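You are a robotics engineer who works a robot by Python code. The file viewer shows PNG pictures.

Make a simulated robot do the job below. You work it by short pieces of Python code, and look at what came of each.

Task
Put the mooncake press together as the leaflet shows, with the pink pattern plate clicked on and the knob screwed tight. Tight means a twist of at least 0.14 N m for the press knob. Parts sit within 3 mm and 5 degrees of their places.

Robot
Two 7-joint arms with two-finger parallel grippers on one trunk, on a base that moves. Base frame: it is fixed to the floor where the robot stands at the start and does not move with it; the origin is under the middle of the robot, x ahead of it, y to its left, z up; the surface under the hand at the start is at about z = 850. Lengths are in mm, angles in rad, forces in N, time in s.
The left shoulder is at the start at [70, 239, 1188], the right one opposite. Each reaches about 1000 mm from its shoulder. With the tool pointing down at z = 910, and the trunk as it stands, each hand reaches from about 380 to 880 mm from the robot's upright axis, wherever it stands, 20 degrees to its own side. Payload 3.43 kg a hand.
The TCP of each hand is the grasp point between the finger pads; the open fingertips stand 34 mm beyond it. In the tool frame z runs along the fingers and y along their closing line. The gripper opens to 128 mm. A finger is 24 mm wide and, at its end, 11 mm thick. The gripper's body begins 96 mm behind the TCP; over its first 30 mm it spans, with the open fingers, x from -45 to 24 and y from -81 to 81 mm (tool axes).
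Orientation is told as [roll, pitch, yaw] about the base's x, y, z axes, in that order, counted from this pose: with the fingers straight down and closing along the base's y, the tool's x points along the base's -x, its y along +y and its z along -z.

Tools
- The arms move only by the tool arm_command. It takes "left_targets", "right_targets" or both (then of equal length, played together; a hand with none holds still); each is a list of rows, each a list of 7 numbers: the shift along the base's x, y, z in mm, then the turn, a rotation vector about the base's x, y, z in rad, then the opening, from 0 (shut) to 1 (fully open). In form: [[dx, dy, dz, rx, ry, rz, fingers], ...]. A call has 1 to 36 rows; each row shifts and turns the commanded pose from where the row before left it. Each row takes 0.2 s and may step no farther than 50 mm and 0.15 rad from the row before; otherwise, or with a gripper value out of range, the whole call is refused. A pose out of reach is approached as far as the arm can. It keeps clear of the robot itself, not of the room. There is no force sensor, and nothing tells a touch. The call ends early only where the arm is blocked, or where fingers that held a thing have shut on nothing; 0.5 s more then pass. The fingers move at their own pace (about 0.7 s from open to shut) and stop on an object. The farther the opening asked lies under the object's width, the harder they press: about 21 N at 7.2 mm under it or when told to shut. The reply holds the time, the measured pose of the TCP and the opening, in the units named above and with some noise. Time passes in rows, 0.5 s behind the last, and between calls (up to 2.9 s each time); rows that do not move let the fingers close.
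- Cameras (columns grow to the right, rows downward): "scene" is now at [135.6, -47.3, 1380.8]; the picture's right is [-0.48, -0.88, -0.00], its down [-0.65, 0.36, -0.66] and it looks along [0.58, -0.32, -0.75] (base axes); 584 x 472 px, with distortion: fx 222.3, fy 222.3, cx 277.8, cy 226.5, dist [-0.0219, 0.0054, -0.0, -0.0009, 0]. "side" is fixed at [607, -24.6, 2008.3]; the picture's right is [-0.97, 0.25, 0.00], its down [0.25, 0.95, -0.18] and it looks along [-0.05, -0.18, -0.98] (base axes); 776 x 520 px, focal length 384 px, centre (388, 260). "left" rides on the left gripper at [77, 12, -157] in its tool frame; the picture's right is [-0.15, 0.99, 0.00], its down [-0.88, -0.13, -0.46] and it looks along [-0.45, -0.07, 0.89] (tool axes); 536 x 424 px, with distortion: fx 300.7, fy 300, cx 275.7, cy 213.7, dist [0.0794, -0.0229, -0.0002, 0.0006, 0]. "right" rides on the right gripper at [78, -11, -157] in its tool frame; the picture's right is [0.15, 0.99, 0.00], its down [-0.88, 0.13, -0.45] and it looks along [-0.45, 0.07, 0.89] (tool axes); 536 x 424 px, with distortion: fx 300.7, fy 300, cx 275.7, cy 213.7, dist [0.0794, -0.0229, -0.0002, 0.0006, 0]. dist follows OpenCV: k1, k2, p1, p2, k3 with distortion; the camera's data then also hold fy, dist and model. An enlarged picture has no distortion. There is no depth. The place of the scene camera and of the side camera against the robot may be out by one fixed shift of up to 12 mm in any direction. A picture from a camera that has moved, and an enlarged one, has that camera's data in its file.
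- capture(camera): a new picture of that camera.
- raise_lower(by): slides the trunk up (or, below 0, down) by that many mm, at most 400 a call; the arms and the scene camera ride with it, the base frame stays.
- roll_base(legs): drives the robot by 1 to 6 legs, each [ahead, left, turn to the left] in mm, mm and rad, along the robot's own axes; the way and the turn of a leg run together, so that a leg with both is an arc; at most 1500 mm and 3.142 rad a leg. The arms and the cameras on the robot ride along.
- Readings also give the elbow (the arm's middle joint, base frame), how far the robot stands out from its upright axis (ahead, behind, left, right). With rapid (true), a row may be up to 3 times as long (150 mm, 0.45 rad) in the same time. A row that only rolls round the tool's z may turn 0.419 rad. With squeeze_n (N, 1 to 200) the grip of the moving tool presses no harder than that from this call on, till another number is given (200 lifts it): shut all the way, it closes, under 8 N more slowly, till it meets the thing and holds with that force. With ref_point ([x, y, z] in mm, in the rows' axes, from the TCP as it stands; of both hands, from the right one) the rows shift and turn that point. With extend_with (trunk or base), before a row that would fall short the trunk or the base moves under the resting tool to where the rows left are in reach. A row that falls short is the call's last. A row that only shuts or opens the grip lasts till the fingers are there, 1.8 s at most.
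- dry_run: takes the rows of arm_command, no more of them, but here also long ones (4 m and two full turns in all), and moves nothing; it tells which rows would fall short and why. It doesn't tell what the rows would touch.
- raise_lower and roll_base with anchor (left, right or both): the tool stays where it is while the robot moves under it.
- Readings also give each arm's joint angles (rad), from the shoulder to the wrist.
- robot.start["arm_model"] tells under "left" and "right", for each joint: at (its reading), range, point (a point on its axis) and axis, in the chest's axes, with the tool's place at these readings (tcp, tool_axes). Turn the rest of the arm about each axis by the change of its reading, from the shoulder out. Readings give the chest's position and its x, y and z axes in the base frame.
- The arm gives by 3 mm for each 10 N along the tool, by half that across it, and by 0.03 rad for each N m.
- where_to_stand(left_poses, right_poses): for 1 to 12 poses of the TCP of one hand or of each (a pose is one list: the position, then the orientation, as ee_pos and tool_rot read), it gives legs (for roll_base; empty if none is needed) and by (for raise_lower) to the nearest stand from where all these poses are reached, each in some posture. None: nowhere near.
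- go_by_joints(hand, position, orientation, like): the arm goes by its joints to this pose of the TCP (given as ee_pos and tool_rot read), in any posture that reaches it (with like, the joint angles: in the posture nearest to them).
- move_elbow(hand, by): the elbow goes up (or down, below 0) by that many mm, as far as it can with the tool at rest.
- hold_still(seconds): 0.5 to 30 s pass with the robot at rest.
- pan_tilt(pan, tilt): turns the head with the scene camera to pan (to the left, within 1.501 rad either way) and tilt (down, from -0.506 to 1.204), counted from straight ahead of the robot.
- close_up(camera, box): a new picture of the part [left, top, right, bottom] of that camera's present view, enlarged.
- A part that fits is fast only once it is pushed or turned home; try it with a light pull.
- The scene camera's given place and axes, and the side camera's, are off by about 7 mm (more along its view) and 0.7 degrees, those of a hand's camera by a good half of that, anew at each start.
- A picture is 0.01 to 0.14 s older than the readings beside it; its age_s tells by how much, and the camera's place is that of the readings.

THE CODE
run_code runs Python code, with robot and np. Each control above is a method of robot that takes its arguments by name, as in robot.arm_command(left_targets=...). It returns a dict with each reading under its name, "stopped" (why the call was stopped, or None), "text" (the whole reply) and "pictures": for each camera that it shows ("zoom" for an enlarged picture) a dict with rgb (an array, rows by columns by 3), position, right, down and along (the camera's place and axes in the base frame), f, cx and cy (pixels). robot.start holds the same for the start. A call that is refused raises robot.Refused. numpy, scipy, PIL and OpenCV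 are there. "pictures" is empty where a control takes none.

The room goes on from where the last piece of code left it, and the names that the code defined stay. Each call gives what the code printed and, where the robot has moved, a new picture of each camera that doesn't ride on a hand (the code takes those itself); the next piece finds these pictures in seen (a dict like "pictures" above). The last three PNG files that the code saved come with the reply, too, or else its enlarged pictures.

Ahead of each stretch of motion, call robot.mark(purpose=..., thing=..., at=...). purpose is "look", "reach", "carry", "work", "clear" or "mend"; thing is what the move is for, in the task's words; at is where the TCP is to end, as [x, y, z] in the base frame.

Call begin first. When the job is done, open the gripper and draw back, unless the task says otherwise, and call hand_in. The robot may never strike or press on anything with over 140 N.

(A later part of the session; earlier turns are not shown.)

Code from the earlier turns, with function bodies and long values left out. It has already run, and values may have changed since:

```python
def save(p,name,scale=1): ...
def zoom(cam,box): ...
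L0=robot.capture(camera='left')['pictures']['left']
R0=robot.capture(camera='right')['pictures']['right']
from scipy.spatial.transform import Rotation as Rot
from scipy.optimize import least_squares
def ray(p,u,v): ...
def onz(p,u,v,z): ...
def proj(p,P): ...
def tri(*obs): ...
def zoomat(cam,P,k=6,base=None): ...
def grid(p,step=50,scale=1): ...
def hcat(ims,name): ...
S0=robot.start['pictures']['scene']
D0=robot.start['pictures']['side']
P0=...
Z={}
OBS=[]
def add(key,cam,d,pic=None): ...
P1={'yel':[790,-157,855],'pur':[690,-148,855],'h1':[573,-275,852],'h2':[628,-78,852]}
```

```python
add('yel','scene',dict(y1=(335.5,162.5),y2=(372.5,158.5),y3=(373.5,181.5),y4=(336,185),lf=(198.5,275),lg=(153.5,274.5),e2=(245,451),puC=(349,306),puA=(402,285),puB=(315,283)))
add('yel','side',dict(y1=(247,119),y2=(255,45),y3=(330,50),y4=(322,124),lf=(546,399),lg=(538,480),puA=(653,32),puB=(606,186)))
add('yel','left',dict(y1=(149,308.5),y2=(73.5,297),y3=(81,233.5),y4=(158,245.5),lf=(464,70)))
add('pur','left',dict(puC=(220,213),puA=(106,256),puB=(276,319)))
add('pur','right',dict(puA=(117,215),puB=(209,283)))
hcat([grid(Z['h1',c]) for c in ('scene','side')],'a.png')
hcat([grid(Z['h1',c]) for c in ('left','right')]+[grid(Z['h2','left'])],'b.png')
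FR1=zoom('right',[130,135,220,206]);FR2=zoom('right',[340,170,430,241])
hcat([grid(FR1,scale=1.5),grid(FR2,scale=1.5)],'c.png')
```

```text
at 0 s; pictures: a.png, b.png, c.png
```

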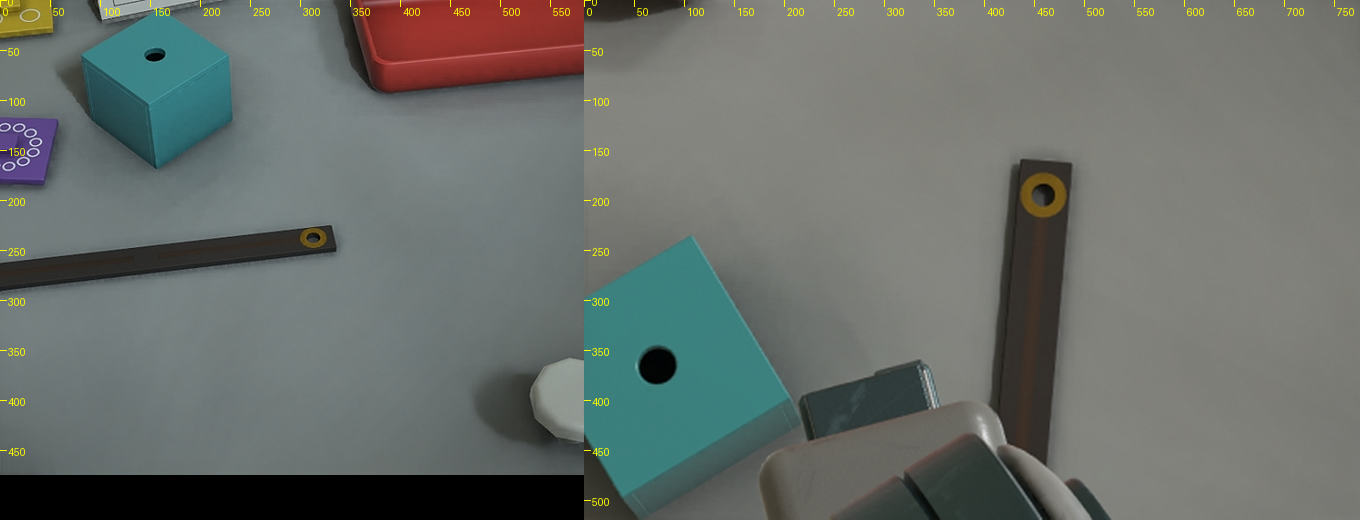

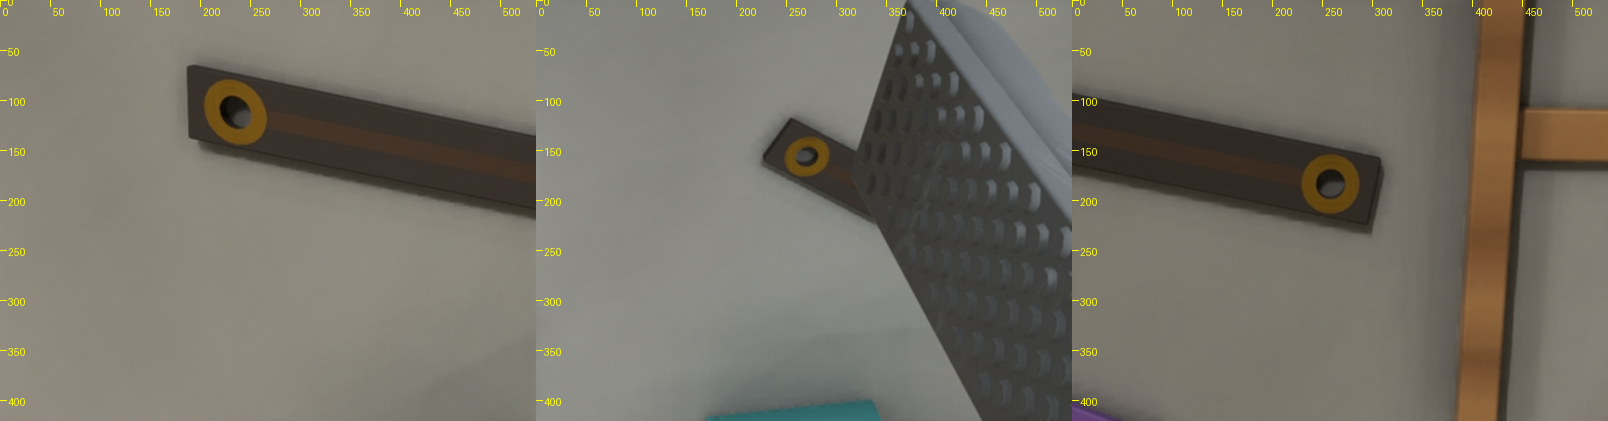

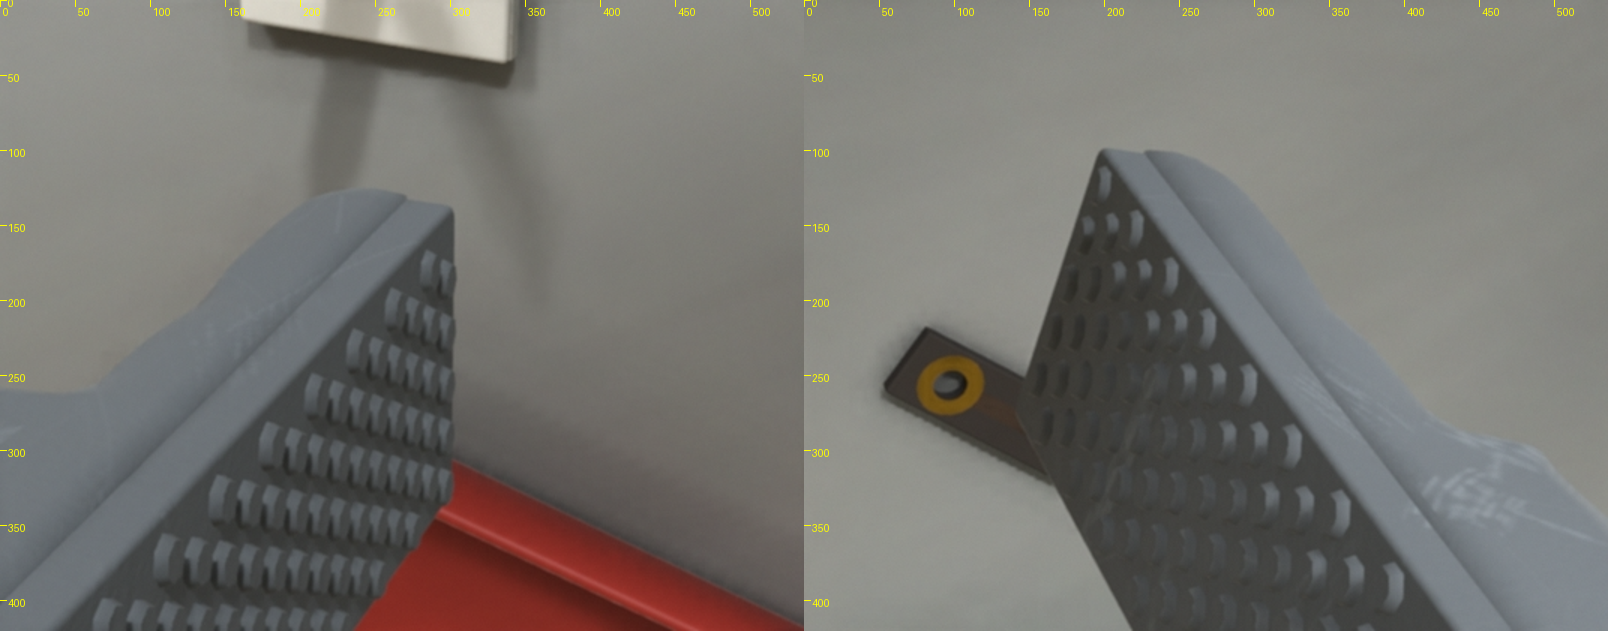

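```python
add('h1','scene',dict(e1=(313,237.5)));add('h1','side',dict(e1=(459,195)));add('h1','left',dict(e1=(235.5,112)));add('h1','right',dict(e1=(271,156.5)));add('h2','left',dict(e2=(258.5,183.5)))
RB=np.diag([-1.,1,-1])
def toolR(rpy): return Rot.from_euler('xyz',rpy).as_matrix()@RB
def camR(p):
    R=np.stack([p['right'],p['down'],p['along']],1);U,_,Vt=np.linalg.svd(R);return U@Vt
def corr(p,c):
    R=camR(p);q=dict(p);q['position']=np.array(p['position'])+R@c[:3];R2=R@Rot.from_rotvec(c[3:6]).as_matrix()
    q['right'],q['down'],q['along']=R2[:,0],R2[:,1],R2[:,2];return q
st=robot.start
Tp=np.array(st['right_ee_pos']);TR=toolR(st['right_tool_rot'])
print('cam in tool',TR.T@(R0['position']-Tp),TR.T@camR(R0)*100)
FING=[(FR1,(1,-1),302,138),(FR1,(-1,-1),302,330),(FR2,(1,1),198,99),(FR2,(-1,1),141,275)]
for p,(sx,sy),u,v in FING: print(proj(p,Tp+TR@[12*sx,64*sy,34]),u,v)
CAMS=['scene','side','left','right']
def bundle(OBS,useF=True,extra=None):
    names=sorted({o[2] for o in OBS if sum(1 for q in OBS if q[2]==o[2])>1})
    X0=np.array([tri(*[(o[1],o[3],o[4]) for o in OBS if o[2]==n])[0] for n in names])
    groups={}
    for o in OBS:
        if o[2] in names: groups.setdefault(id(o[1]),[o[0],o[1],[],[]]);groups[id(o[1])][2].append(names.index(o[2]));groups[id(o[1])][3].append(o[3:5])
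    def res(x):
        C=x[:24].reshape(4,6);fw,fz,fg=x[24:27];X=x[27:].reshape(-1,3);r=[]
        for i in range(4):
            s=1 if i<2 else .55
            r+=list(C[i,:3]/(np.array([4,4,6])*s))+list(C[i,3:]/(0.008*s))
        r+=[(fw-11.5)/1,(fz-34)/.7,(fg-64.3)/.6]
        for cam,p,idx,uv in groups.values():
            q=corr(p,C[CAMS.index(cam)]);sg=max(1.2,p['f']*0.0006)
            r+=list(((proj(q,X[idx])-np.array(uv))/sg).ravel())
        if useF:
            for p,(sx,sy),u,v in FING:
                r+=list((proj(corr(p,C[3]),Tp+TR@[fw*sx,fg*sy,fz])[0]-[u,v])/3)
        if extra: r+=extra(dict(zip(names,X)))
        return np.array(r)
    s=least_squares(res,np.r_[np.zeros(24),11.5,34,64,X0.ravel()],loss='soft_l1',x_scale='jac')
    cov=np.linalg.inv(s.jac.T@s.jac);sd=np.sqrt(np.diag(cov))
    return dict(zip(CAMS,s.x[:24].reshape(4,6))),dict(zip(names,s.x[27:].reshape(-1,3))),s,dict(zip(names,sd[27:].reshape(-1,3)))
def ex(X):
    zs=[X[n][2] for n in('hCb','hDb','hBb','plCb')];z2=[X[n][2] for n in('pkX','pky','pkx','pkY','y1','y2','y3','y4','puA','puB')]
    return list((np.array(zs)-np.mean(zs))/.5)+list((np.array(z2)-np.mean(z2))/.5)+[(X['e1'][2]-X['e2'][2])/.3]
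CC,X,s,SD=bundle(OBS,extra=ex)
for c in CC: print(c,CC[c][:3],np.degrees(CC[c][3:]))
print(s.x[24:27],s.cost,len(s.fun),np.abs(s.fun).max())
for n in X: print(n,X[n],SD[n])
```

```text
cam in tool [  77.75  -11.01 -157.06] [[ 14.73 -88.01 -45.13]
 [ 98.91  13.26   6.42]
 [  0.34 -45.59  89.  ]]
[[298.99 135.47]] 302 138
[[297.74 335.41]] 302 330
[[197.7   90.31]] 198 99
[[139.74 274.08]] 141 275
Traceback (most recent call last):
  File "code9", line 42, in <module>
    CC,X,s,SD=bundle(OBS,extra=ex)
              ~~~~~~^^^^^^^^^^^^^^
  File "code9", line 36, in bundle
    s=least_squares(res,np.r_[np.zeros(24),11.5,34,64,X0.ravel()],loss='soft_l1',x_scale='jac')
  File "code9", line 34, in res
    if extra: r+=extra(dict(zip(names,X)))
                 ~~~~~^^^^^^^^^^^^^^^^^^^^
  File "code9", line 40, in ex
    zs=[X[n][2] for n in('hCb','hDb','hBb','plCb')];z2=[X[n][2] for n in('pkX','pky','pkx','pkY','y1','y2','y3','y4','puA','puB')]
        ~^^^
KeyError: 'hCb'
at 0 s; pictures: none, as the robot has not moved
```

```python
def ex(X):
    zs=[X[n][2] for n in('hDb','hBb','plCb')];z2=[X[n][2] for n in('pkX','pky','pkx','pkY','y1','y2','y3','y4','puA','puB')]
    return list((np.array(zs)-np.mean(zs))/.5)+list((np.array(z2)-np.mean(z2))/.5)+[(X['e1'][2]-X['e2'][2])/.3]
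CC,X,s,SD=bundle(OBS,extra=ex)
for c in CC: print(c,CC[c][:3],np.degrees(CC[c][3:]))
print(s.x[24:27],s.cost,len(s.fun),np.abs(s.fun).max())
for n in X: print(n,X[n],SD[n])
def sq(names):
    P=np.array([X[n] for n in names]);c=P.mean(0);e=np.roll(P,-1,0)-P
    a=np.degrees(np.angle(np.mean(np.exp(4j*np.arctan2(e[:,1],e[:,0]))))/4)
    print(names,c,np.linalg.norm(e,axis=1),a)
sq(['plA','plB','plC','plD']);sq(['pkX','pkY','pkx','pky']);sq(['hA','hB','hC','hD']);sq(['sTL','sTR','sBR','sBL'])
```

```text
scene [-1.16  6.77 17.72] [-0.53  0.08 -0.06]
side [-1.06  2.9  12.02] [-0.48 -0.17  0.5 ]
left [-0.08  2.97 -4.33] [-0.17  0.06  0.05]
right [-0.48  0.2  -1.39] [ 0.08  0.08 -0.33]
[11.6  34.03 64.34] 21.108924194430777 263 2.952762866622709
bd1 [ 414.82 -388.23  848.93] [1.39 1.21 3.69]
bd2 [ 345.17 -376.18  851.25] [1.25 1.23 3.71]
bd3 [ 389.28 -536.83  850.58] [1.33 1.53 3.69]
e1 [ 554.08 -278.25  847.25] [1.93 1.38 3.57]
e2 [625.8  -79.36 847.26] [2.37 2.31 3.57]
hA [ 714.25 -268.12  891.04] [2.73 1.5  3.39]
hB [ 698.74 -213.19  890.4 ] [2.65 1.71 3.4 ]
hBb [ 698.6  -213.16  842.72] [2.77 1.77 3.66]
hC [ 643.99 -229.2   890.48] [2.34 1.6  3.34]
hD [ 659.69 -283.83  890.95] [2.4  1.38 3.34]
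hDb [ 659.83 -283.94  842.73] [2.54 1.45 3.64]
hH [ 679.22 -248.62  891.2 ] [2.52 1.54 3.36]
kT [ 395.77 -328.75  868.13] [1.29 1.1  3.37]
lf [759.18 -95.99 854.19] [3.17 2.34 3.81]
lg [766.52 -73.39 858.58] [3.24 2.52 3.78]
pkC [707.07  13.78 853.48] [2.89 2.95 3.68]
pkX [741.57  17.94 848.13] [3.11 3.02 3.68]
pkY [703.65  48.17 848.38] [2.89 3.18 3.67]
pkx [673.09   9.42 848.19] [2.72 2.91 3.67]
pky [710.48 -20.49 848.17] [2.88 2.74 3.67]
plA [ 464.63 -640.43  850.43] [1.59 1.95 3.8 ]
plB [ 465.75 -591.34  848.94] [1.56 1.61 3.73]
plC [ 417.19 -590.98  849.46] [1.37 1.57 3.72]
plCb [ 416.75 -592.01  842.85] [1.39 1.87 3.65]
plD [ 416.44 -639.09  850.58] [1.45 2.02 3.75]
plT [ 440.92 -615.38  906.57] [1.36 1.61 3.41]
puA [ 703.1  -195.09  847.88] [2.73 1.82 3.66]
puB [ 727.81 -153.22  848.23] [2.9  2.03 3.68]
puC [ 693.32 -160.85  855.  ] [2.74 1.97 3.79]
sBL [ 357.33 -403.86  896.45] [1.13 0.83 3.22]
sBR [ 350.7  -443.5   896.15] [1.11 0.8  3.24]
sTL [ 393.09 -409.69  896.42] [1.17 0.82 3.22]
sTR [ 386.57 -449.38  896.37] [1.15 0.81 3.25]
spT [ 357.45 -510.51  891.54] [1.13 0.97 3.35]
y1 [ 827.55 -201.04  848.23] [3.52 1.96 3.7 ]
y2 [ 820.17 -222.51  848.24] [3.46 1.87 3.7 ]
y3 [ 798.66 -215.04  848.22] [3.32 1.87 3.69]
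y4 [ 806.09 -193.59  848.25] [3.38 1.96 3.7 ]
['plA', 'plB', 'plC', 'plD'] [ 441.   -615.46  849.85] [49.13 48.56 48.13 48.21] -1.054087585370665
['pkX', 'pkY', 'pkx', 'pky'] [707.2   13.76 848.22] [48.5  49.35 47.88 49.43] -38.61344991508561
['hA', 'hB', 'hC', 'hD'] [ 679.17 -248.59  890.72] [57.08 57.04 56.84 56.77] 16.041608934392947
['sTL', 'sTR', 'sBR', 'sBL'] [ 371.92 -426.61  896.35] [40.22 36.35 40.19 36.24] -9.348215982483424
at 0 s; pictures: none, as the robot has not moved
```

```python
a=zoom('scene',[0,230,120,330]);b=zoom('side',[420,420,560,520])
hcat([grid(a),grid(b)],'a.png')
r=robot.dry_run(right_targets=[[41,-163,-220,0,0,0,.5],[0,0,-70,0,0,0,.5],[0,0,90,0,0,0,.5],[266,629,0,0,0,-0.656,.5],[0,0,-85,0,0,0,.5],[0,0,100,0,0,0,.5],[-335,-440,0,0,0,.51,.5],[0,0,-45,0,0,0,.5]],
 left_targets=[[20,387,66,0,0,0,1]]+[[0,0,0,0,0,0,1]]*7)
print(r['text'])
```

```text
right hand would fall short: row 4, 5, 6, 7 (row 4: joint 1, 2 at its end (1 is at the shoulder); short by 226.0 mm and 0.227 rad; another posture of the arm reaches the last pose; with extend_with the robot looks for a place from which the rows are in reach)
at 0 s; pictures: scene, side, a.png
```

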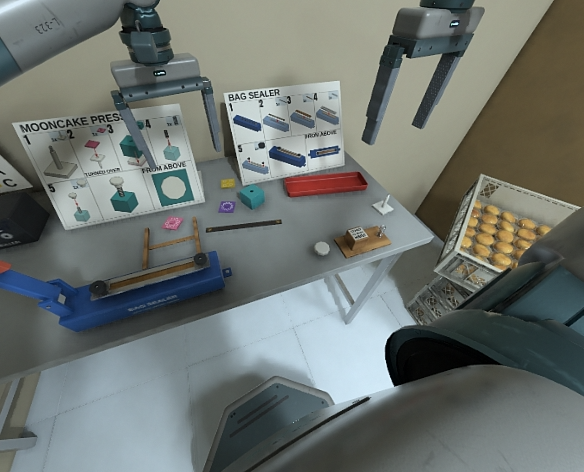

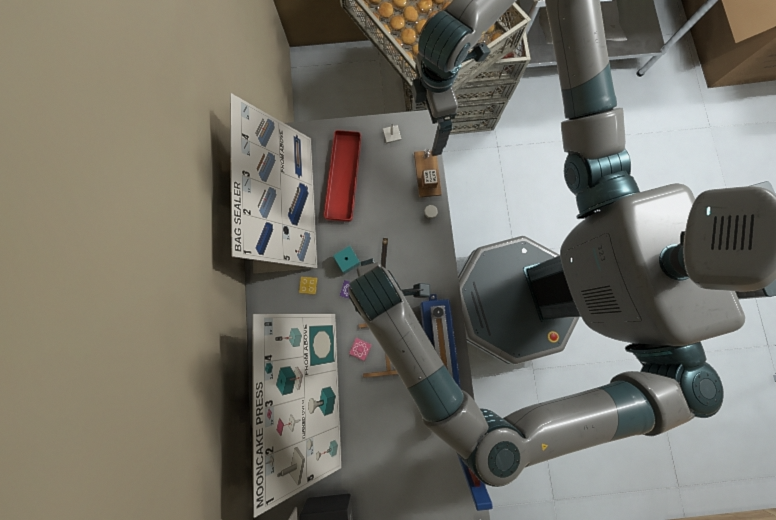

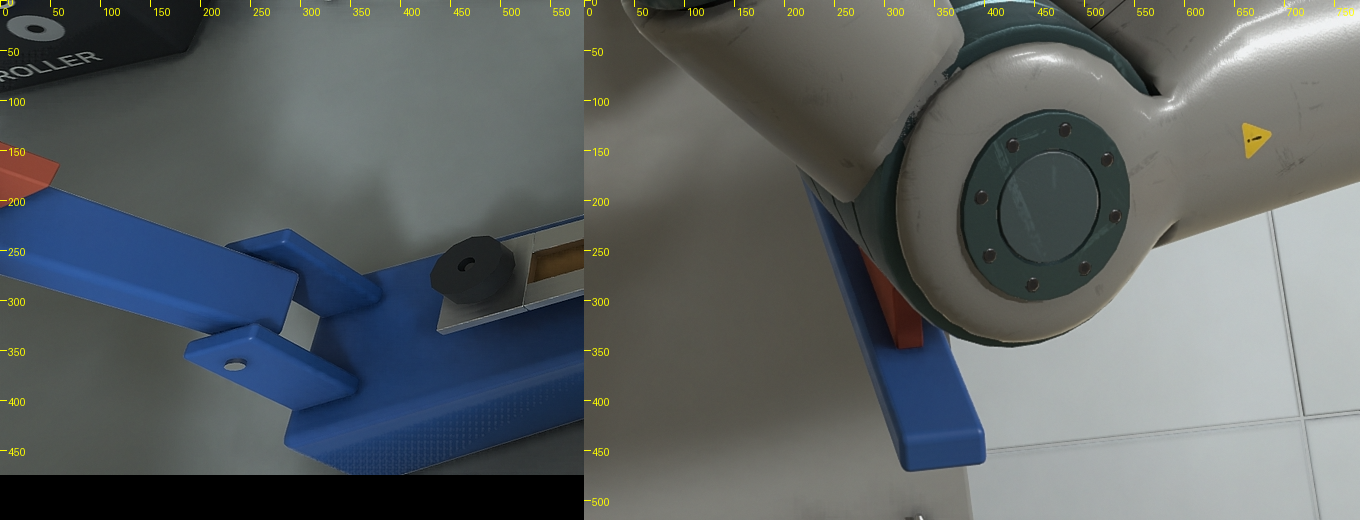

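```python
cs=lambda p:corr(p,CC['scene']); cd=lambda p:corr(p,CC['side']); cr=lambda p:corr(p,CC['right']); cl=lambda p:corr(p,CC['left'])
k1=tri((cs(S0),200,258),(cd(D0),437.5,311.5));print(k1)
k2=onz(cs(a),466,264,k1[0][2]);print(k2)
n=np.cross(k2-k1[0],[0,0,1]);o,d=ray(cd(b),358,432);print('handle end',o+d*((k2-o)@n)/(d@n))
print('leaflet top corners',tri((cs(S0),179,104),(cd(D0),253,314)),tri((cs(S0),12,123),(cd(D0),254,518)),tri((cs(S0),223,93),(cd(D0),232,257)),tri((cs(S0),340,81),(cd(D0),231,94)))
print('leaflet bottoms',onz(cd(D0),335,314,848),onz(cd(D0),341,468,848),onz(cd(D0),317,268,848),onz(cd(D0),311,139,848))
AM=st['arm_model'];CH=np.array(st['chest position']);CA=np.array(st['chest axes']).T
def fk(hand,q,full=False):
    m=AM[hand];R=np.eye(3);t=np.zeros(3);pts=[]
    for i in range(7):
        p=np.array(m['point'][i]);ax=np.array(m['axis'][i]);ax=ax/np.linalg.norm(ax)
        pts.append(CH+CA@(R@p+t))
        Ri=Rot.from_rotvec(ax*(q[i]-m['at'][i])).as_matrix()
        t=R@(p-Ri@p)+t;R=R@Ri
    P=CH+CA@(R@np.array(m['tcp'])+t);RR=CA@R@np.array(m['tool_axes']).T
    return (P,RR,pts) if full else (P,RR)
def ik(hand,P,rpy,q0,ez=None):
    Rt=toolR(rpy);rg=np.array(AM[hand]['range'])
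    def f(q):
        p,R,pts=fk(hand,q,True)
        r=list(p-P)+list(300*Rot.from_matrix(R@Rt.T).as_rotvec())+list(0.3*(q-q0))
        if ez is not None:r.append(.2*(pts[3][2]-ez))
        return r
    s=least_squares(f,np.clip(q0,rg[:,0]+.01,rg[:,1]-.01),bounds=(rg[:,0],rg[:,1]));return s.x,np.linalg.norm(s.fun[:6]),fk(hand,s.x,True)[2][3]
q0=np.array([0.6,1.0,0.6,1.6,-1.2,1.6,-2.])
for nm,P,y in (('plH',[441,-615,985],0),('pl',[441,-615,905],0),('pink',[707,14,910],-.66),('house',[679,-249,905],.28),('stand',[372,-427,960],-.16),('spring',[357,-510,900],-.16),('knob',[396,-329,895],0)):
    for ez in (1050,1100,1150):
        print(nm,ez,*ik('right',np.array(P),[0,0,y],q0,ez))
```

```text
(array([470.47, -30.45, 935.78]), [1.3, 1.3])
[506.08 181.1  935.78]
handle end [ 527.65  309.21 1264.67]
leaflet top corners (array([ 903.7 , -134.11, 1108.03]), [0.9, 0.9]) (array([ 986.33,  281.35, 1110.01]), [1.2, 1.2]) (array([ 924.48, -278.36, 1109.13]), [0.1, 0.1]) (array([ 846.32, -696.58, 1107.4 ]), [0.9, 0.9])
leaflet bottoms [ 754.82 -104.19  848.  ] [838.79 311.87 848.  ] [ 774.9  -252.62  848.  ] [ 697.58 -667.08  848.  ]
plH 1050 [ 0.27  1.28  0.12  1.81 -1.77  2.01 -2.92] 1.7344240941263611 [ 133.28 -651.51 1082.07]
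plH 1100 [ 0.26  1.33  0.07  1.81 -1.73  1.95 -2.91] 0.00043968512930813136 [ 127.94 -656.45 1100.  ]
plH 1150 [ 0.26  1.47 -0.06  1.81 -1.62  1.79 -2.89] 0.0008014918016721088 [ 114.23 -665.48 1150.  ]
pl 1050 [ 0.1   1.22  0.14  1.81 -1.86  1.87 -2.96] 0.0003960616701062023 [ 116.6 -644.2 1050. ]
pl 1100 [ 0.06  1.36  0.04  1.81 -1.76  1.71 -2.92] 0.00036680461316287505 [ 108.17 -658.69 1100.  ]
pl 1150 [ 0.1   1.49 -0.14  1.81 -1.66  1.55 -2.89] 0.000753200784174766 [ 106.83 -666.17 1149.99]
pink 1050 [ 1.2   0.   -0.92  1.11 -2.23  1.92 -1.62] 0.0006790131157969766 [ 476.99 -214.57 1049.99]
pink 1100 [ 1.34  0.08 -1.24  1.11 -1.92  1.74 -1.52] 0.0006567073184215256 [ 491.32 -242.38 1099.98]
pink 1150 [ 1.48  0.11 -1.52  1.11 -1.67  1.57 -1.48] 0.0008042540331960791 [ 498.48 -252.22 1149.97]
house 1050 [ 1.15  0.57 -0.97  1.49 -1.97  1.88 -2.67] 0.0005771060433673754 [ 420.76 -447.47 1049.99]
house 1100 [ 1.3   0.63 -1.24  1.49 -1.8   1.72 -2.62] 0.0005931701791449586 [ 424.25 -467.6  1099.98]
house 1150 [ 1.46  0.66 -1.52  1.49 -1.66  1.55 -2.59] 0.0007011611191679067 [ 427.93 -475.38 1149.97]
stand 1050 [ 0.33  1.21 -0.07  2.38 -1.61  2.01 -2.11] 0.2467991612493548 [ 150.74 -640.38 1054.54]
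stand 1100 [ 0.39  1.33 -0.21  2.38 -1.59  1.86 -2.1 ] 0.0007834916050681131 [ 140.9  -654.46 1099.99]
stand 1150 [ 0.66  1.45 -0.56  2.38 -1.56  1.71 -2.1 ] 0.0025587840979663947 [ 134.16 -662.96 1149.96]
spring 1050 [-0.3   1.22  0.41  2.25 -1.78  1.85 -2.45] 0.0007795197401627513 [  59.86 -646.65 1050.  ]
spring 1100 [-0.5   1.34  0.5   2.25 -1.73  1.69 -2.42] 0.001298449716931578 [  56.11 -660.11 1099.99]
spring 1150 [-0.92  1.44  0.83  2.25 -1.7   1.54 -2.4 ] 0.0025463130669337738 [  58.07 -667.51 1149.95]
knob 1050 [ 0.76  1.11 -0.78  2.42 -1.77  1.83 -2.  ] 0.0010360019387674493 [ 232.03 -613.45 1049.98]
knob 1100 [ 1.01  1.19 -1.11  2.42 -1.75  1.68 -1.97] 0.0012711317720294122 [ 237.24 -625.98 1099.97]
knob 1150 [ 1.35  1.22 -1.51  2.42 -1.73  1.53 -1.94] 0.0012930921473300273 [ 244.56 -630.78 1149.95]
at 0 s; pictures: none, as the robot has not moved
```

```python
qL=np.array(st['left_joint angles']);qR=np.array(st['right_joint angles'])
qL1=qL+[.48,0,0,0,0,0,0]
PL,RL=fk('left',qL1);rpyL=Rot.from_matrix(RL@RB).as_euler('xyz');print(PL,rpyL)
qR1,e,el=ik('right',np.array([441,-615,990]),[0,0,-.018],np.array([1.4,1.55,-1.4,1.81,-1.57,1.65,-2.9]));print(qR1,e,el)
for t in np.linspace(0,1,9):
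    p,R,pts=fk('right',qR+(qR1-qR)*t,True);p2,R2,pts2=fk('left',qL+(qL1-qL)*t,True)
    print(p,R[:,2],pts[3],'|',p2,pts2[3],np.linalg.norm(pts2[3]-[528,309,1265]).round())
```

```text
[ 576.32  -83.57 1393.03] [-0.   -0.48  0.  ]
[ 1.45  1.56 -1.35  1.81 -1.55  1.68 -2.87] 2.598671806436816e-05 [ 108.88 -667.61 1189.97]
[ 396.59 -449.24 1197.84] [ 0. -0. -1.] [ 106.79 -618.37 1386.97] | [ 614.22  -83.57 1136.28] [ 489.85  217.11 1279.  ] 100.0
[ 390.35 -497.61 1183.54] [ 0.04  0.01 -1.  ] [  75.83 -632.17 1361.95] | [ 616.3   -83.57 1168.97] [ 483.59  217.11 1303.96] 109.0
[ 384.21 -538.12 1160.84] [ 0.06  0.03 -1.  ] [  54.07 -643.97 1331.71] | [ 616.41  -83.57 1201.72] [ 475.85  217.11 1328.51] 123.0
[ 381.13 -569.37 1131.5 ] [ 0.07  0.05 -1.  ] [  42.3  -653.56 1299.  ] | [ 614.56  -83.57 1234.41] [ 466.64  217.11 1352.55] 141.0
[ 383.08 -591.07 1098.34] [ 0.07  0.07 -1.  ] [  40.53 -660.84 1266.67] | [ 610.75  -83.57 1266.94] [ 456.02  217.11 1376.  ] 161.0
[ 390.81 -604.16 1064.68] [ 0.06  0.08 -1.  ] [  48.03 -665.77 1237.46] | [ 605.    -83.57 1299.18] [ 444.    217.11 1398.76] 183.0
[ 403.93 -610.59 1033.71] [ 0.04  0.07 -1.  ] [  63.33 -668.44 1213.78] | [ 597.32  -83.57 1331.02] [ 430.65  217.11 1420.77] 205.0
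[ 421.22 -613.14 1008.13] [ 0.02  0.05 -1.  ] [  84.43 -668.98 1197.53] | [ 587.75  -83.57 1362.34] [ 415.99  217.11 1441.93] 229.0
[ 441. -615.  990.] [ 0.  0. -1.] [ 108.88 -667.61 1189.97] | [ 576.32  -83.57 1393.03] [ 400.1   217.11 1462.18] 252.0
at 0 s; pictures: none, as the robot has not moved
```

```python
robot.mark(purpose='clear',thing='left hand away from the pink pattern plate',at=[float(x) for x in PL])
r=robot.go_by_joints(hand='left',position=[float(x) for x in PL+[3,-3,-2]],orientation=[0,-.48,0],like=[float(x) for x in qL1]);print(r['text'])
if r['stopped'] is None:
    robot.mark(purpose='reach',thing='plunger',at=[441,-615,905])
    r=robot.go_by_joints(hand='right',position=[441,-615,990],orientation=[0,0,-.018],like=[float(x) for x in qR1]);print(r['text'])
rr=robot.capture(camera='right');print(rr['text']);R1=rr['pictures']['right']
Z['pl1','right']=zoomat('right',[441,-615,870],k=4.5,base=R1)
hcat([grid(R1,scale=1.5),grid(Z['pl1','right'],scale=1.5)],'a.png')
```

```text
time: 2.9
left_ee_pos: [578.8, -85.7, 1391.0]
left_tool_rot: [0.002, -0.475, -0.001]
left_width: 127.9
left_joint angles: [2.246, 0.021, -1.347, 1.262, -1.447, 1.845, -1.862]
left_elbow: [398.1, 215.6, 1459.4]
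right_ee_pos: [400.0, -451.9, 1195.1]
right_tool_rot: [0.003, 0.002, -0.001]
right_width: 127.7
right_joint angles: [-0.035, 2.028, 0.41, 2.053, -0.997, 1.655, -2.529]
right_elbow: [108.0, -617.2, 1385.8]
trunk travel left (down, up): [-668.0, 272.0]
robot x, y, heading: [-1.2, 1.4, -0.001]
stands out: [605.0, 299.0, 302.0, 708.0]
chest position: [2.3, -2.2, 1187.4]
chest axes: [[1.0, 0.0, -0.0029], [0.0, 1.0, 0.002], [0.0029, -0.002, 1.0]]
head pan, tilt: [-0.503, 0.84]
time: 8.0
left_ee_pos: [578.8, -85.7, 1390.9]
left_tool_rot: [0.002, -0.475, -0.001]
left_width: 127.9
left_joint angles: [2.248, 0.021, -1.347, 1.257, -1.445, 1.847, -1.866]
left_elbow: [397.9, 216.0, 1461.6]
right_ee_pos: [440.7, -615.4, 990.0]
right_tool_rot: [0.005, -0.003, -0.019]
right_width: 127.7
right_joint angles: [1.133, 1.562, -1.011, 1.822, -1.545, 1.686, -2.864]
right_elbow: [105.3, -668.3, 1186.8]
trunk travel left (down, up): [-668.0, 272.0]
robot x, y, heading: [-1.2, 1.4, -0.001]
stands out: [605.0, 299.0, 302.0, 735.0]
chest position: [4.2, -3.0, 1187.3]
chest axes: [[1.0, 0.0, -0.0031], [0.0, 1.0, 0.0025], [0.0031, -0.0025, 1.0]]
head pan, tilt: [-0.503, 0.84]
taken
at 8 s; pictures: scene, side, a.png
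```

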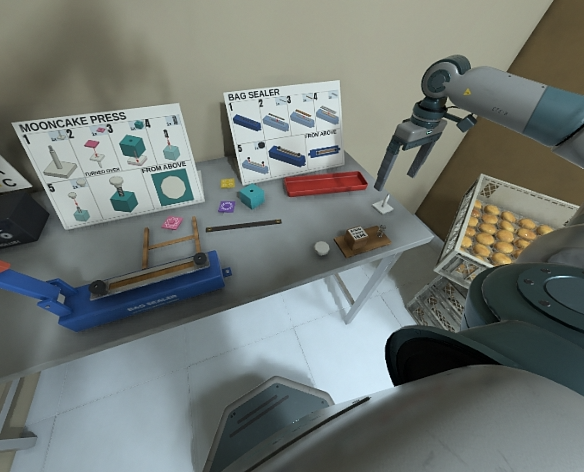

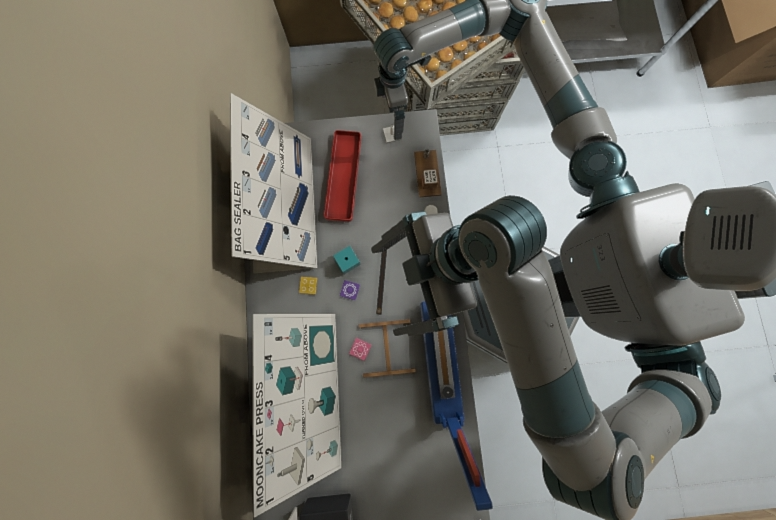

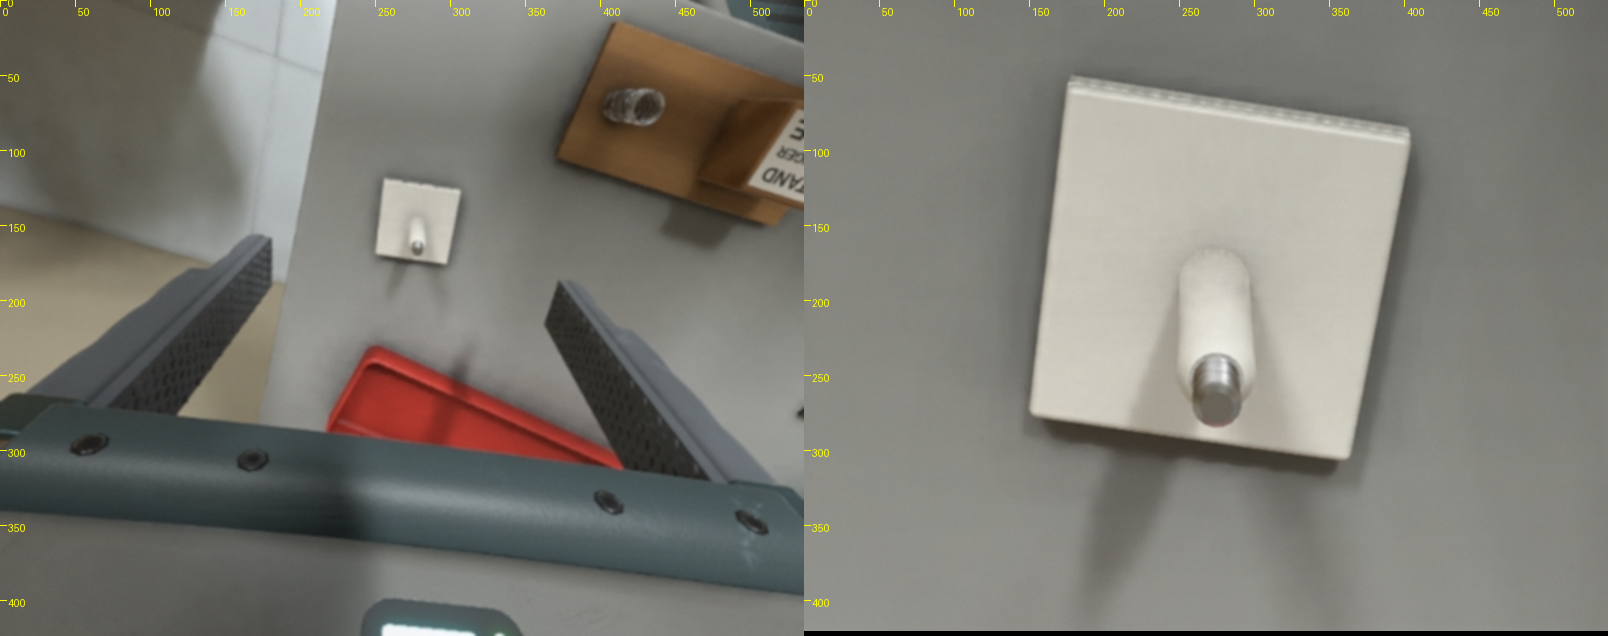

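```python
add('pl1','right',dict(plD=(175,62),plC=(403.5,97.5),plB=(363.5,306.5),plA=(149.5,275.5),plT=(275,268.5),plCb=(402.5,85)))
Z['st1','right']=zoom('right',[402,50,536,156])
grid(Z['st1','right'],scale=2).save('a.png')
CC,X,s,SD=bundle(OBS,extra=ex)
for c in CC: print(c,CC[c][:3],np.degrees(CC[c][3:]))
print(s.x[24:27],s.cost,len(s.fun),np.abs(s.fun).max())
for n in ('plT','plCb','hDb','pkC','spT','kT'): print(n,X[n],SD[n])
sq(['plA','plB','plC','plD']);sq(['pkX','pkY','pkx','pky']);sq(['hA','hB','hC','hD']);sq(['sTL','sTR','sBR','sBL'])
r=robot.dry_run(right_targets=[[0,0,-85,0,0,0,.5],[0,0,90,0,0,0,.5],[266,629,0,0,0,-0.656,.5],[0,0,-85,0,0,0,.5],[0,0,100,0,0,0,.5],[-335,-440,0,0,0,.51,.5],[0,0,-45,0,0,0,.5],[0,0,70,0,0,0,.5],[307,178,0,0,0,.44,.5],[0,0,-130,0,0,0,.5]])
print(r['text'])
```

```text
scene [ 0.67  6.26 18.7 ] [-0.42 -0.05 -0.03]
side [-0.57  0.98 15.08] [-0.53 -0.17  0.45]
left [-0.66  3.08 -5.61] [-0.19  0.03  0.01]
right [-0.98 -0.47 -1.18] [-0.11  0.21 -0.35]
[11.59 34.01 64.27] 25.635508906056735 275 3.1171735607701403
plT [ 441.32 -614.15  908.19] [0.82 0.31 2.18]
plCb [ 416.79 -589.16  846.57] [0.77 0.48 2.19]
hDb [ 658.83 -283.81  846.29] [1.58 1.44 2.18]
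pkC [705.67  12.47 857.14] [1.96 2.44 2.29]
spT [ 358.22 -509.74  893.53] [0.78 0.53 2.33]
kT [ 396.2  -328.78  870.51] [0.99 1.04 2.25]
['plA', 'plB', 'plC', 'plD'] [ 441.64 -614.02  852.28] [49.27 48.16 48.95 47.61] -0.683911957693032
['pkX', 'pkY', 'pkx', 'pky'] [705.76  12.44 851.97] [48.23 49.12 47.66 49.15] -38.5772859722901
['hA', 'hB', 'hC', 'hD'] [ 678.09 -248.64  893.88] [56.81 56.75 56.57 56.48] 16.11224317444885
['sTL', 'sTR', 'sBR', 'sBL'] [ 372.52 -426.26  898.38] [40.03 36.17 39.99 36.06] -9.274471130639425
every row is in reach
at 8 s; pictures: scene, side, a.png
```

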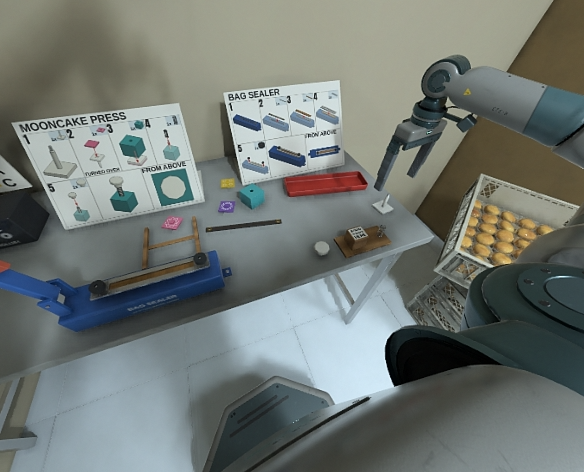

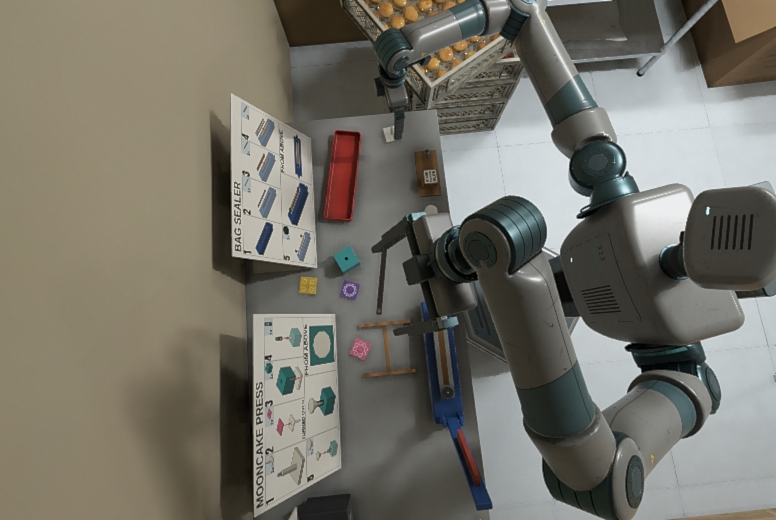

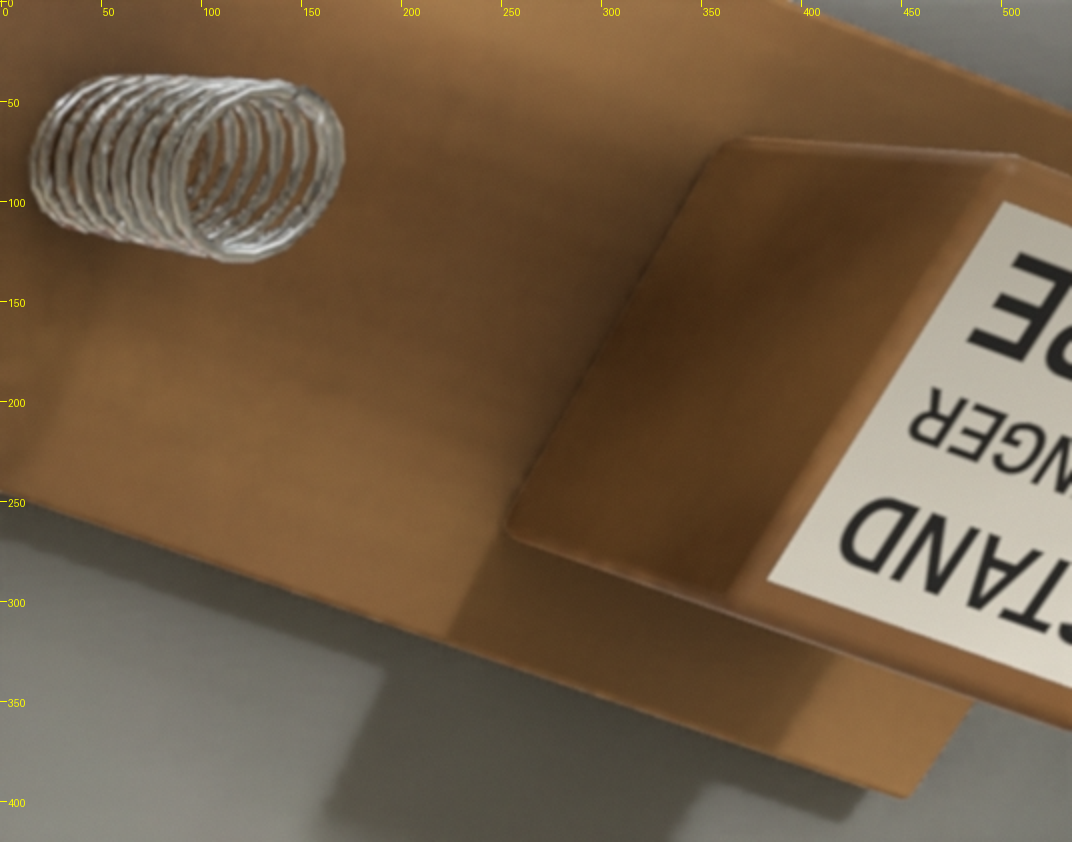

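```python
add('st1','right',dict(sBR=(501.5,100),sTR=(383,289.5),spT=(129,85.5),bd1=(453,398)))
CC,X,s,SD=bundle(OBS,extra=ex)
def report():
    for c in CC: print(c,CC[c][:3],np.degrees(CC[c][3:]))
    print(s.x[24:27],s.cost,len(s.fun),np.abs(s.fun).max())
    for n in ('plT','plCb','hDb','pkC','spT','kT','bd1'): print(n,X[n],SD[n])
    sq(['plA','plB','plC','plD']);sq(['pkX','pkY','pkx','pky']);sq(['hA','hB','hC','hD']);sq(['sTL','sTR','sBR','sBL'])
report()
for n in ('sBR','sTR','plT','plA','plB','spT'):
    print(n,tri(*[(cr(o[1]),o[3],o[4]) for o in OBS if o[2]==n and o[0]=='right']))
```

```text
scene [ 1.31  5.72 19.63] [-0.42 -0.02 -0.04]
side [-0.57  0.27 16.74] [-0.51 -0.16  0.48]
left [-1.6   2.94 -5.33] [-0.17 -0.03  0.01]
right [-0.62 -0.33 -1.07] [-0.07  0.12 -0.34]
[11.59 34.02 64.24] 29.127133577242756 283 3.2710405558161515
plT [ 440.93 -614.22  909.11] [0.74 0.3  1.91]
plCb [ 416.6  -589.38  847.37] [0.75 0.4  1.89]
hDb [ 658.13 -284.81  846.96] [1.36 0.9  1.93]
pkC [705.08  10.93 857.52] [1.79 1.52 2.11]
spT [ 358.09 -510.28  893.9 ] [0.74 0.46 1.77]
kT [ 396.01 -329.44  871.36] [0.97 0.65 1.88]
bd1 [ 413.92 -387.52  853.85] [0.92 0.72 1.75]
['plA', 'plB', 'plC', 'plD'] [ 441.25 -614.17  853.23] [49.12 48.09 48.77 47.4 ] -0.7055264674883182
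['pkX', 'pkY', 'pkx', 'pky'] [705.15  10.89 852.37] [48.14 49.04 47.57 49.04] -38.594526530706
['hA', 'hB', 'hC', 'hD'] [ 677.42 -249.68  894.36] [56.69 56.66 56.45 56.39] 16.069285624795558
['sTL', 'sTR', 'sBR', 'sBL'] [ 372.29 -426.62  899.37] [39.94 36.16 39.8  35.98] -9.408622567039004
sBR (array([ 351.2 , -443.45,  899.66]), [0.0, 0.0])
sTR (array([ 386.82, -449.27,  899.31]), [0.0, 0.0])
plT (array([ 440.96, -614.26,  908.8 ]), [0.0, 0.0])
plA (array([ 464.86, -639.1 ,  852.92]), [0.0, 0.0])
plB (array([ 465.39, -589.88,  853.34]), [0.1, 0.1])
spT (array([ 358.1, -510. ,  893.1]), [0.1, 0.1])
at 8 s; pictures: none, as the robot has not moved
```

```python
last={'r':None}
def state():
    return last['r']
def pose(r=None,hand='right'):
    r=r or last['r'];return np.array(r[hand+'_ee_pos']),toolR(r[hand+'_tool_rot'])
def show(r):
    print('t',r['time'],'stop',r['stopped'],r['right_ee_pos'],r['right_tool_rot'],'w',r['right_width'],'q',r['right_joint angles'],'el',r['right_elbow'],'ch',r['chest position'])
def cmd(rows,**k):
    r=robot.arm_command(right_targets=[[float(x) for x in w] for w in rows],**k);last['r']=r;show(r)
    if r['stopped'] or 'short' in r['text']: print(r['text'])
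    return r
def path_rows(wps,rv,g0,g1,vmax=45,wmax=.13,nmin=2,blend=40,rot_span=(0,1),g_span=(0,1)):
    W=[np.array(w,float) for w in wps];pts=[W[0]]
    for i in range(1,len(W)-1):
        a=W[i]-W[i-1];b=W[i+1]-W[i];la=np.linalg.norm(a);lb=np.linalg.norm(b)
        p0=W[i]-a/la*min(blend,la*.5);p2=W[i]+b/lb*min(blend,lb*.5)
        for t in np.linspace(0,1,12):pts.append((1-t)**2*p0+2*t*(1-t)*W[i]+t*t*p2)
    pts.append(W[-1]);pts=np.array(pts);sarc=np.r_[0,np.cumsum(np.linalg.norm(np.diff(pts,axis=0),axis=1))];L=sarc[-1]
    rv=np.array(rv,float)
    for n in range(nmin,37):
        t=np.linspace(0,1,n+1);u=t*t*(3-2*t)
        P=np.stack([np.interp(u*L,sarc,pts[:,k]) for k in range(3)],1)
        ur=np.clip((u-rot_span[0])/(rot_span[1]-rot_span[0]),0,1);ug=np.clip((u-g_span[0])/(g_span[1]-g_span[0]),0,1)
        d=np.diff(P,axis=0)
        if np.linalg.norm(d,axis=1).max()<=vmax and np.diff(ur).max()*np.linalg.norm(rv)<=wmax:break
    return [list(d[i])+list(rv*(ur[i+1]-ur[i]))+[g0+(g1-g0)*ug[i+1]] for i in range(n)]
def plan(P,rpy,g0,g1=None,via=(),**k):
    p,R=pose();Rt=toolR(rpy) if np.ndim(rpy)==1 else rpy
    rv=Rot.from_matrix(Rt@R.T).as_rotvec()
    return path_rows([p]+list(via)+[P],rv,g0,g0 if g1 is None else g1,**k)
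last['r']={'right_ee_pos':[440.7,-615.4,990.0],'right_tool_rot':[0.005,-0.003,-0.019]}
robot.mark(purpose='reach',thing='plunger',at=[441.1,-614.2,901])
r=cmd(plan([441.1,-614.2,901],[0,0,-.013],1,.25,vmax=30))
print(r['pictures'].keys())
R2=robot.capture(camera='right')['pictures']['right']
Z['pl2','right']=zoomat('right',[441,-615,865],k=3.5,base=R2)
S=robot.capture(camera='scene')['pictures']['scene']
hcat([grid(Z['pl2','right'],scale=1.5),grid(zoomat('scene',[441,-615,885],k=8,base=cs(S)),scale=1.3)],'a.png')
```

```text
t 9.4 stop None [440.1, -613.8, 899.9] [-0.001, 0.001, -0.008] w 32.5 q [0.988, 1.559, -1.112, 1.831, -1.614, 1.452, -2.859] el [105.4, -667.1, 1179.1] ch [4.3, -3.0, 1187.3]
dict_keys([])
at 9 s; pictures: scene, side, a.png
```

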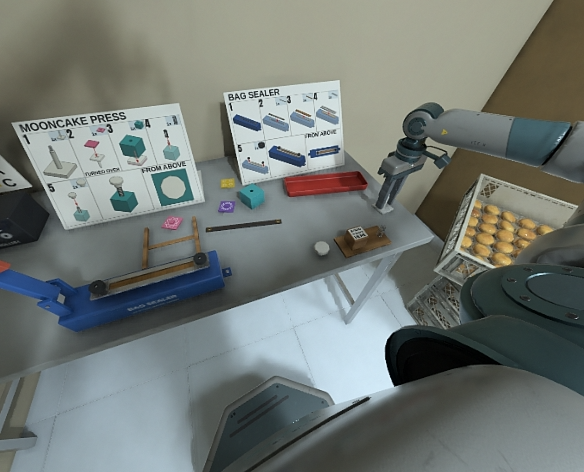

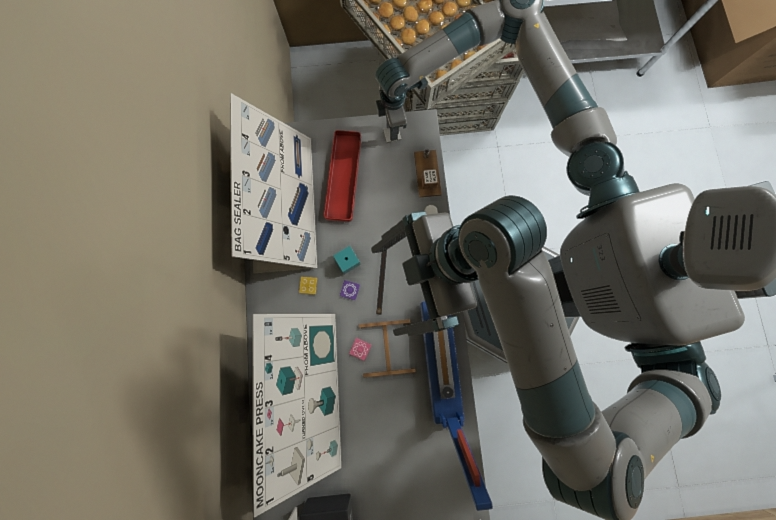

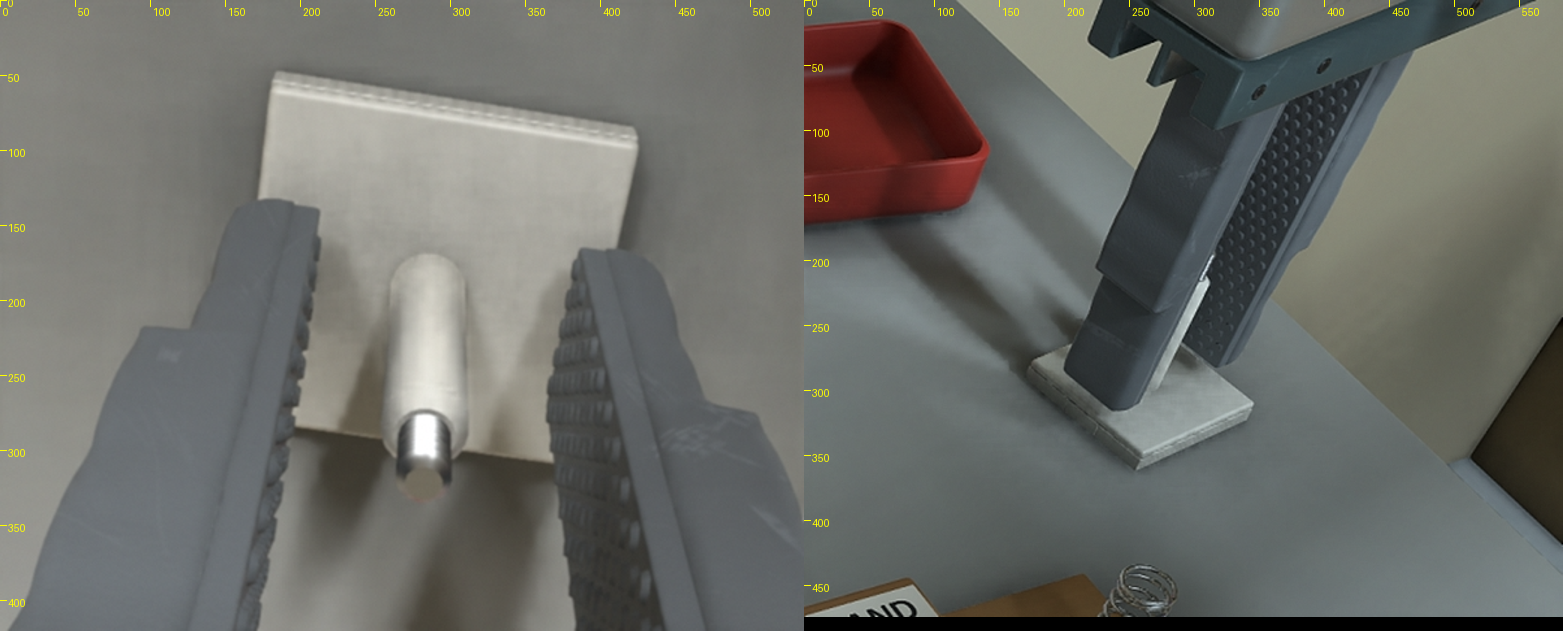

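```python
p=cr(Z['pl2','right'])
print(proj(p,[X['plD'],X['plC'],X['plT'],X['plCb']]))
print(Z['pl2','right']['position'],R2['position'],seen.keys())
robot.mark(purpose='reach',thing='plunger',at=[441.1,-614.2,900])
r=cmd([[0.8,-0.3,0,0,0,0,.2],[0,0,0,0,0,0,0]],squeeze_n=21)
R3=robot.capture(camera='right')['pictures']['right']
BOXH=[185,95,345,222]
Z['pl3','right']=zoom('right',BOXH)
grid(Z['pl3','right'],scale=2).save('a.png')
rG=r
```

```text
[[170.08  58.33]
 [415.21  95.51]
 [269.95 315.76]
 [413.72  82.76]]
[ 362.7 -621.4 1055.5] [ 362.7 -621.4 1055.5] dict_keys(['scene', 'side'])
t 10.5 stop None [442.6, -613.2, 900.2] [-0.008, 0.005, -0.011] w 8.5 q [0.991, 1.552, -1.108, 1.826, -1.62, 1.464, -2.857] el [109.9, -665.5, 1179.8] ch [4.2, -2.9, 1187.4]
at 11 s; pictures: scene, side, a.png
```

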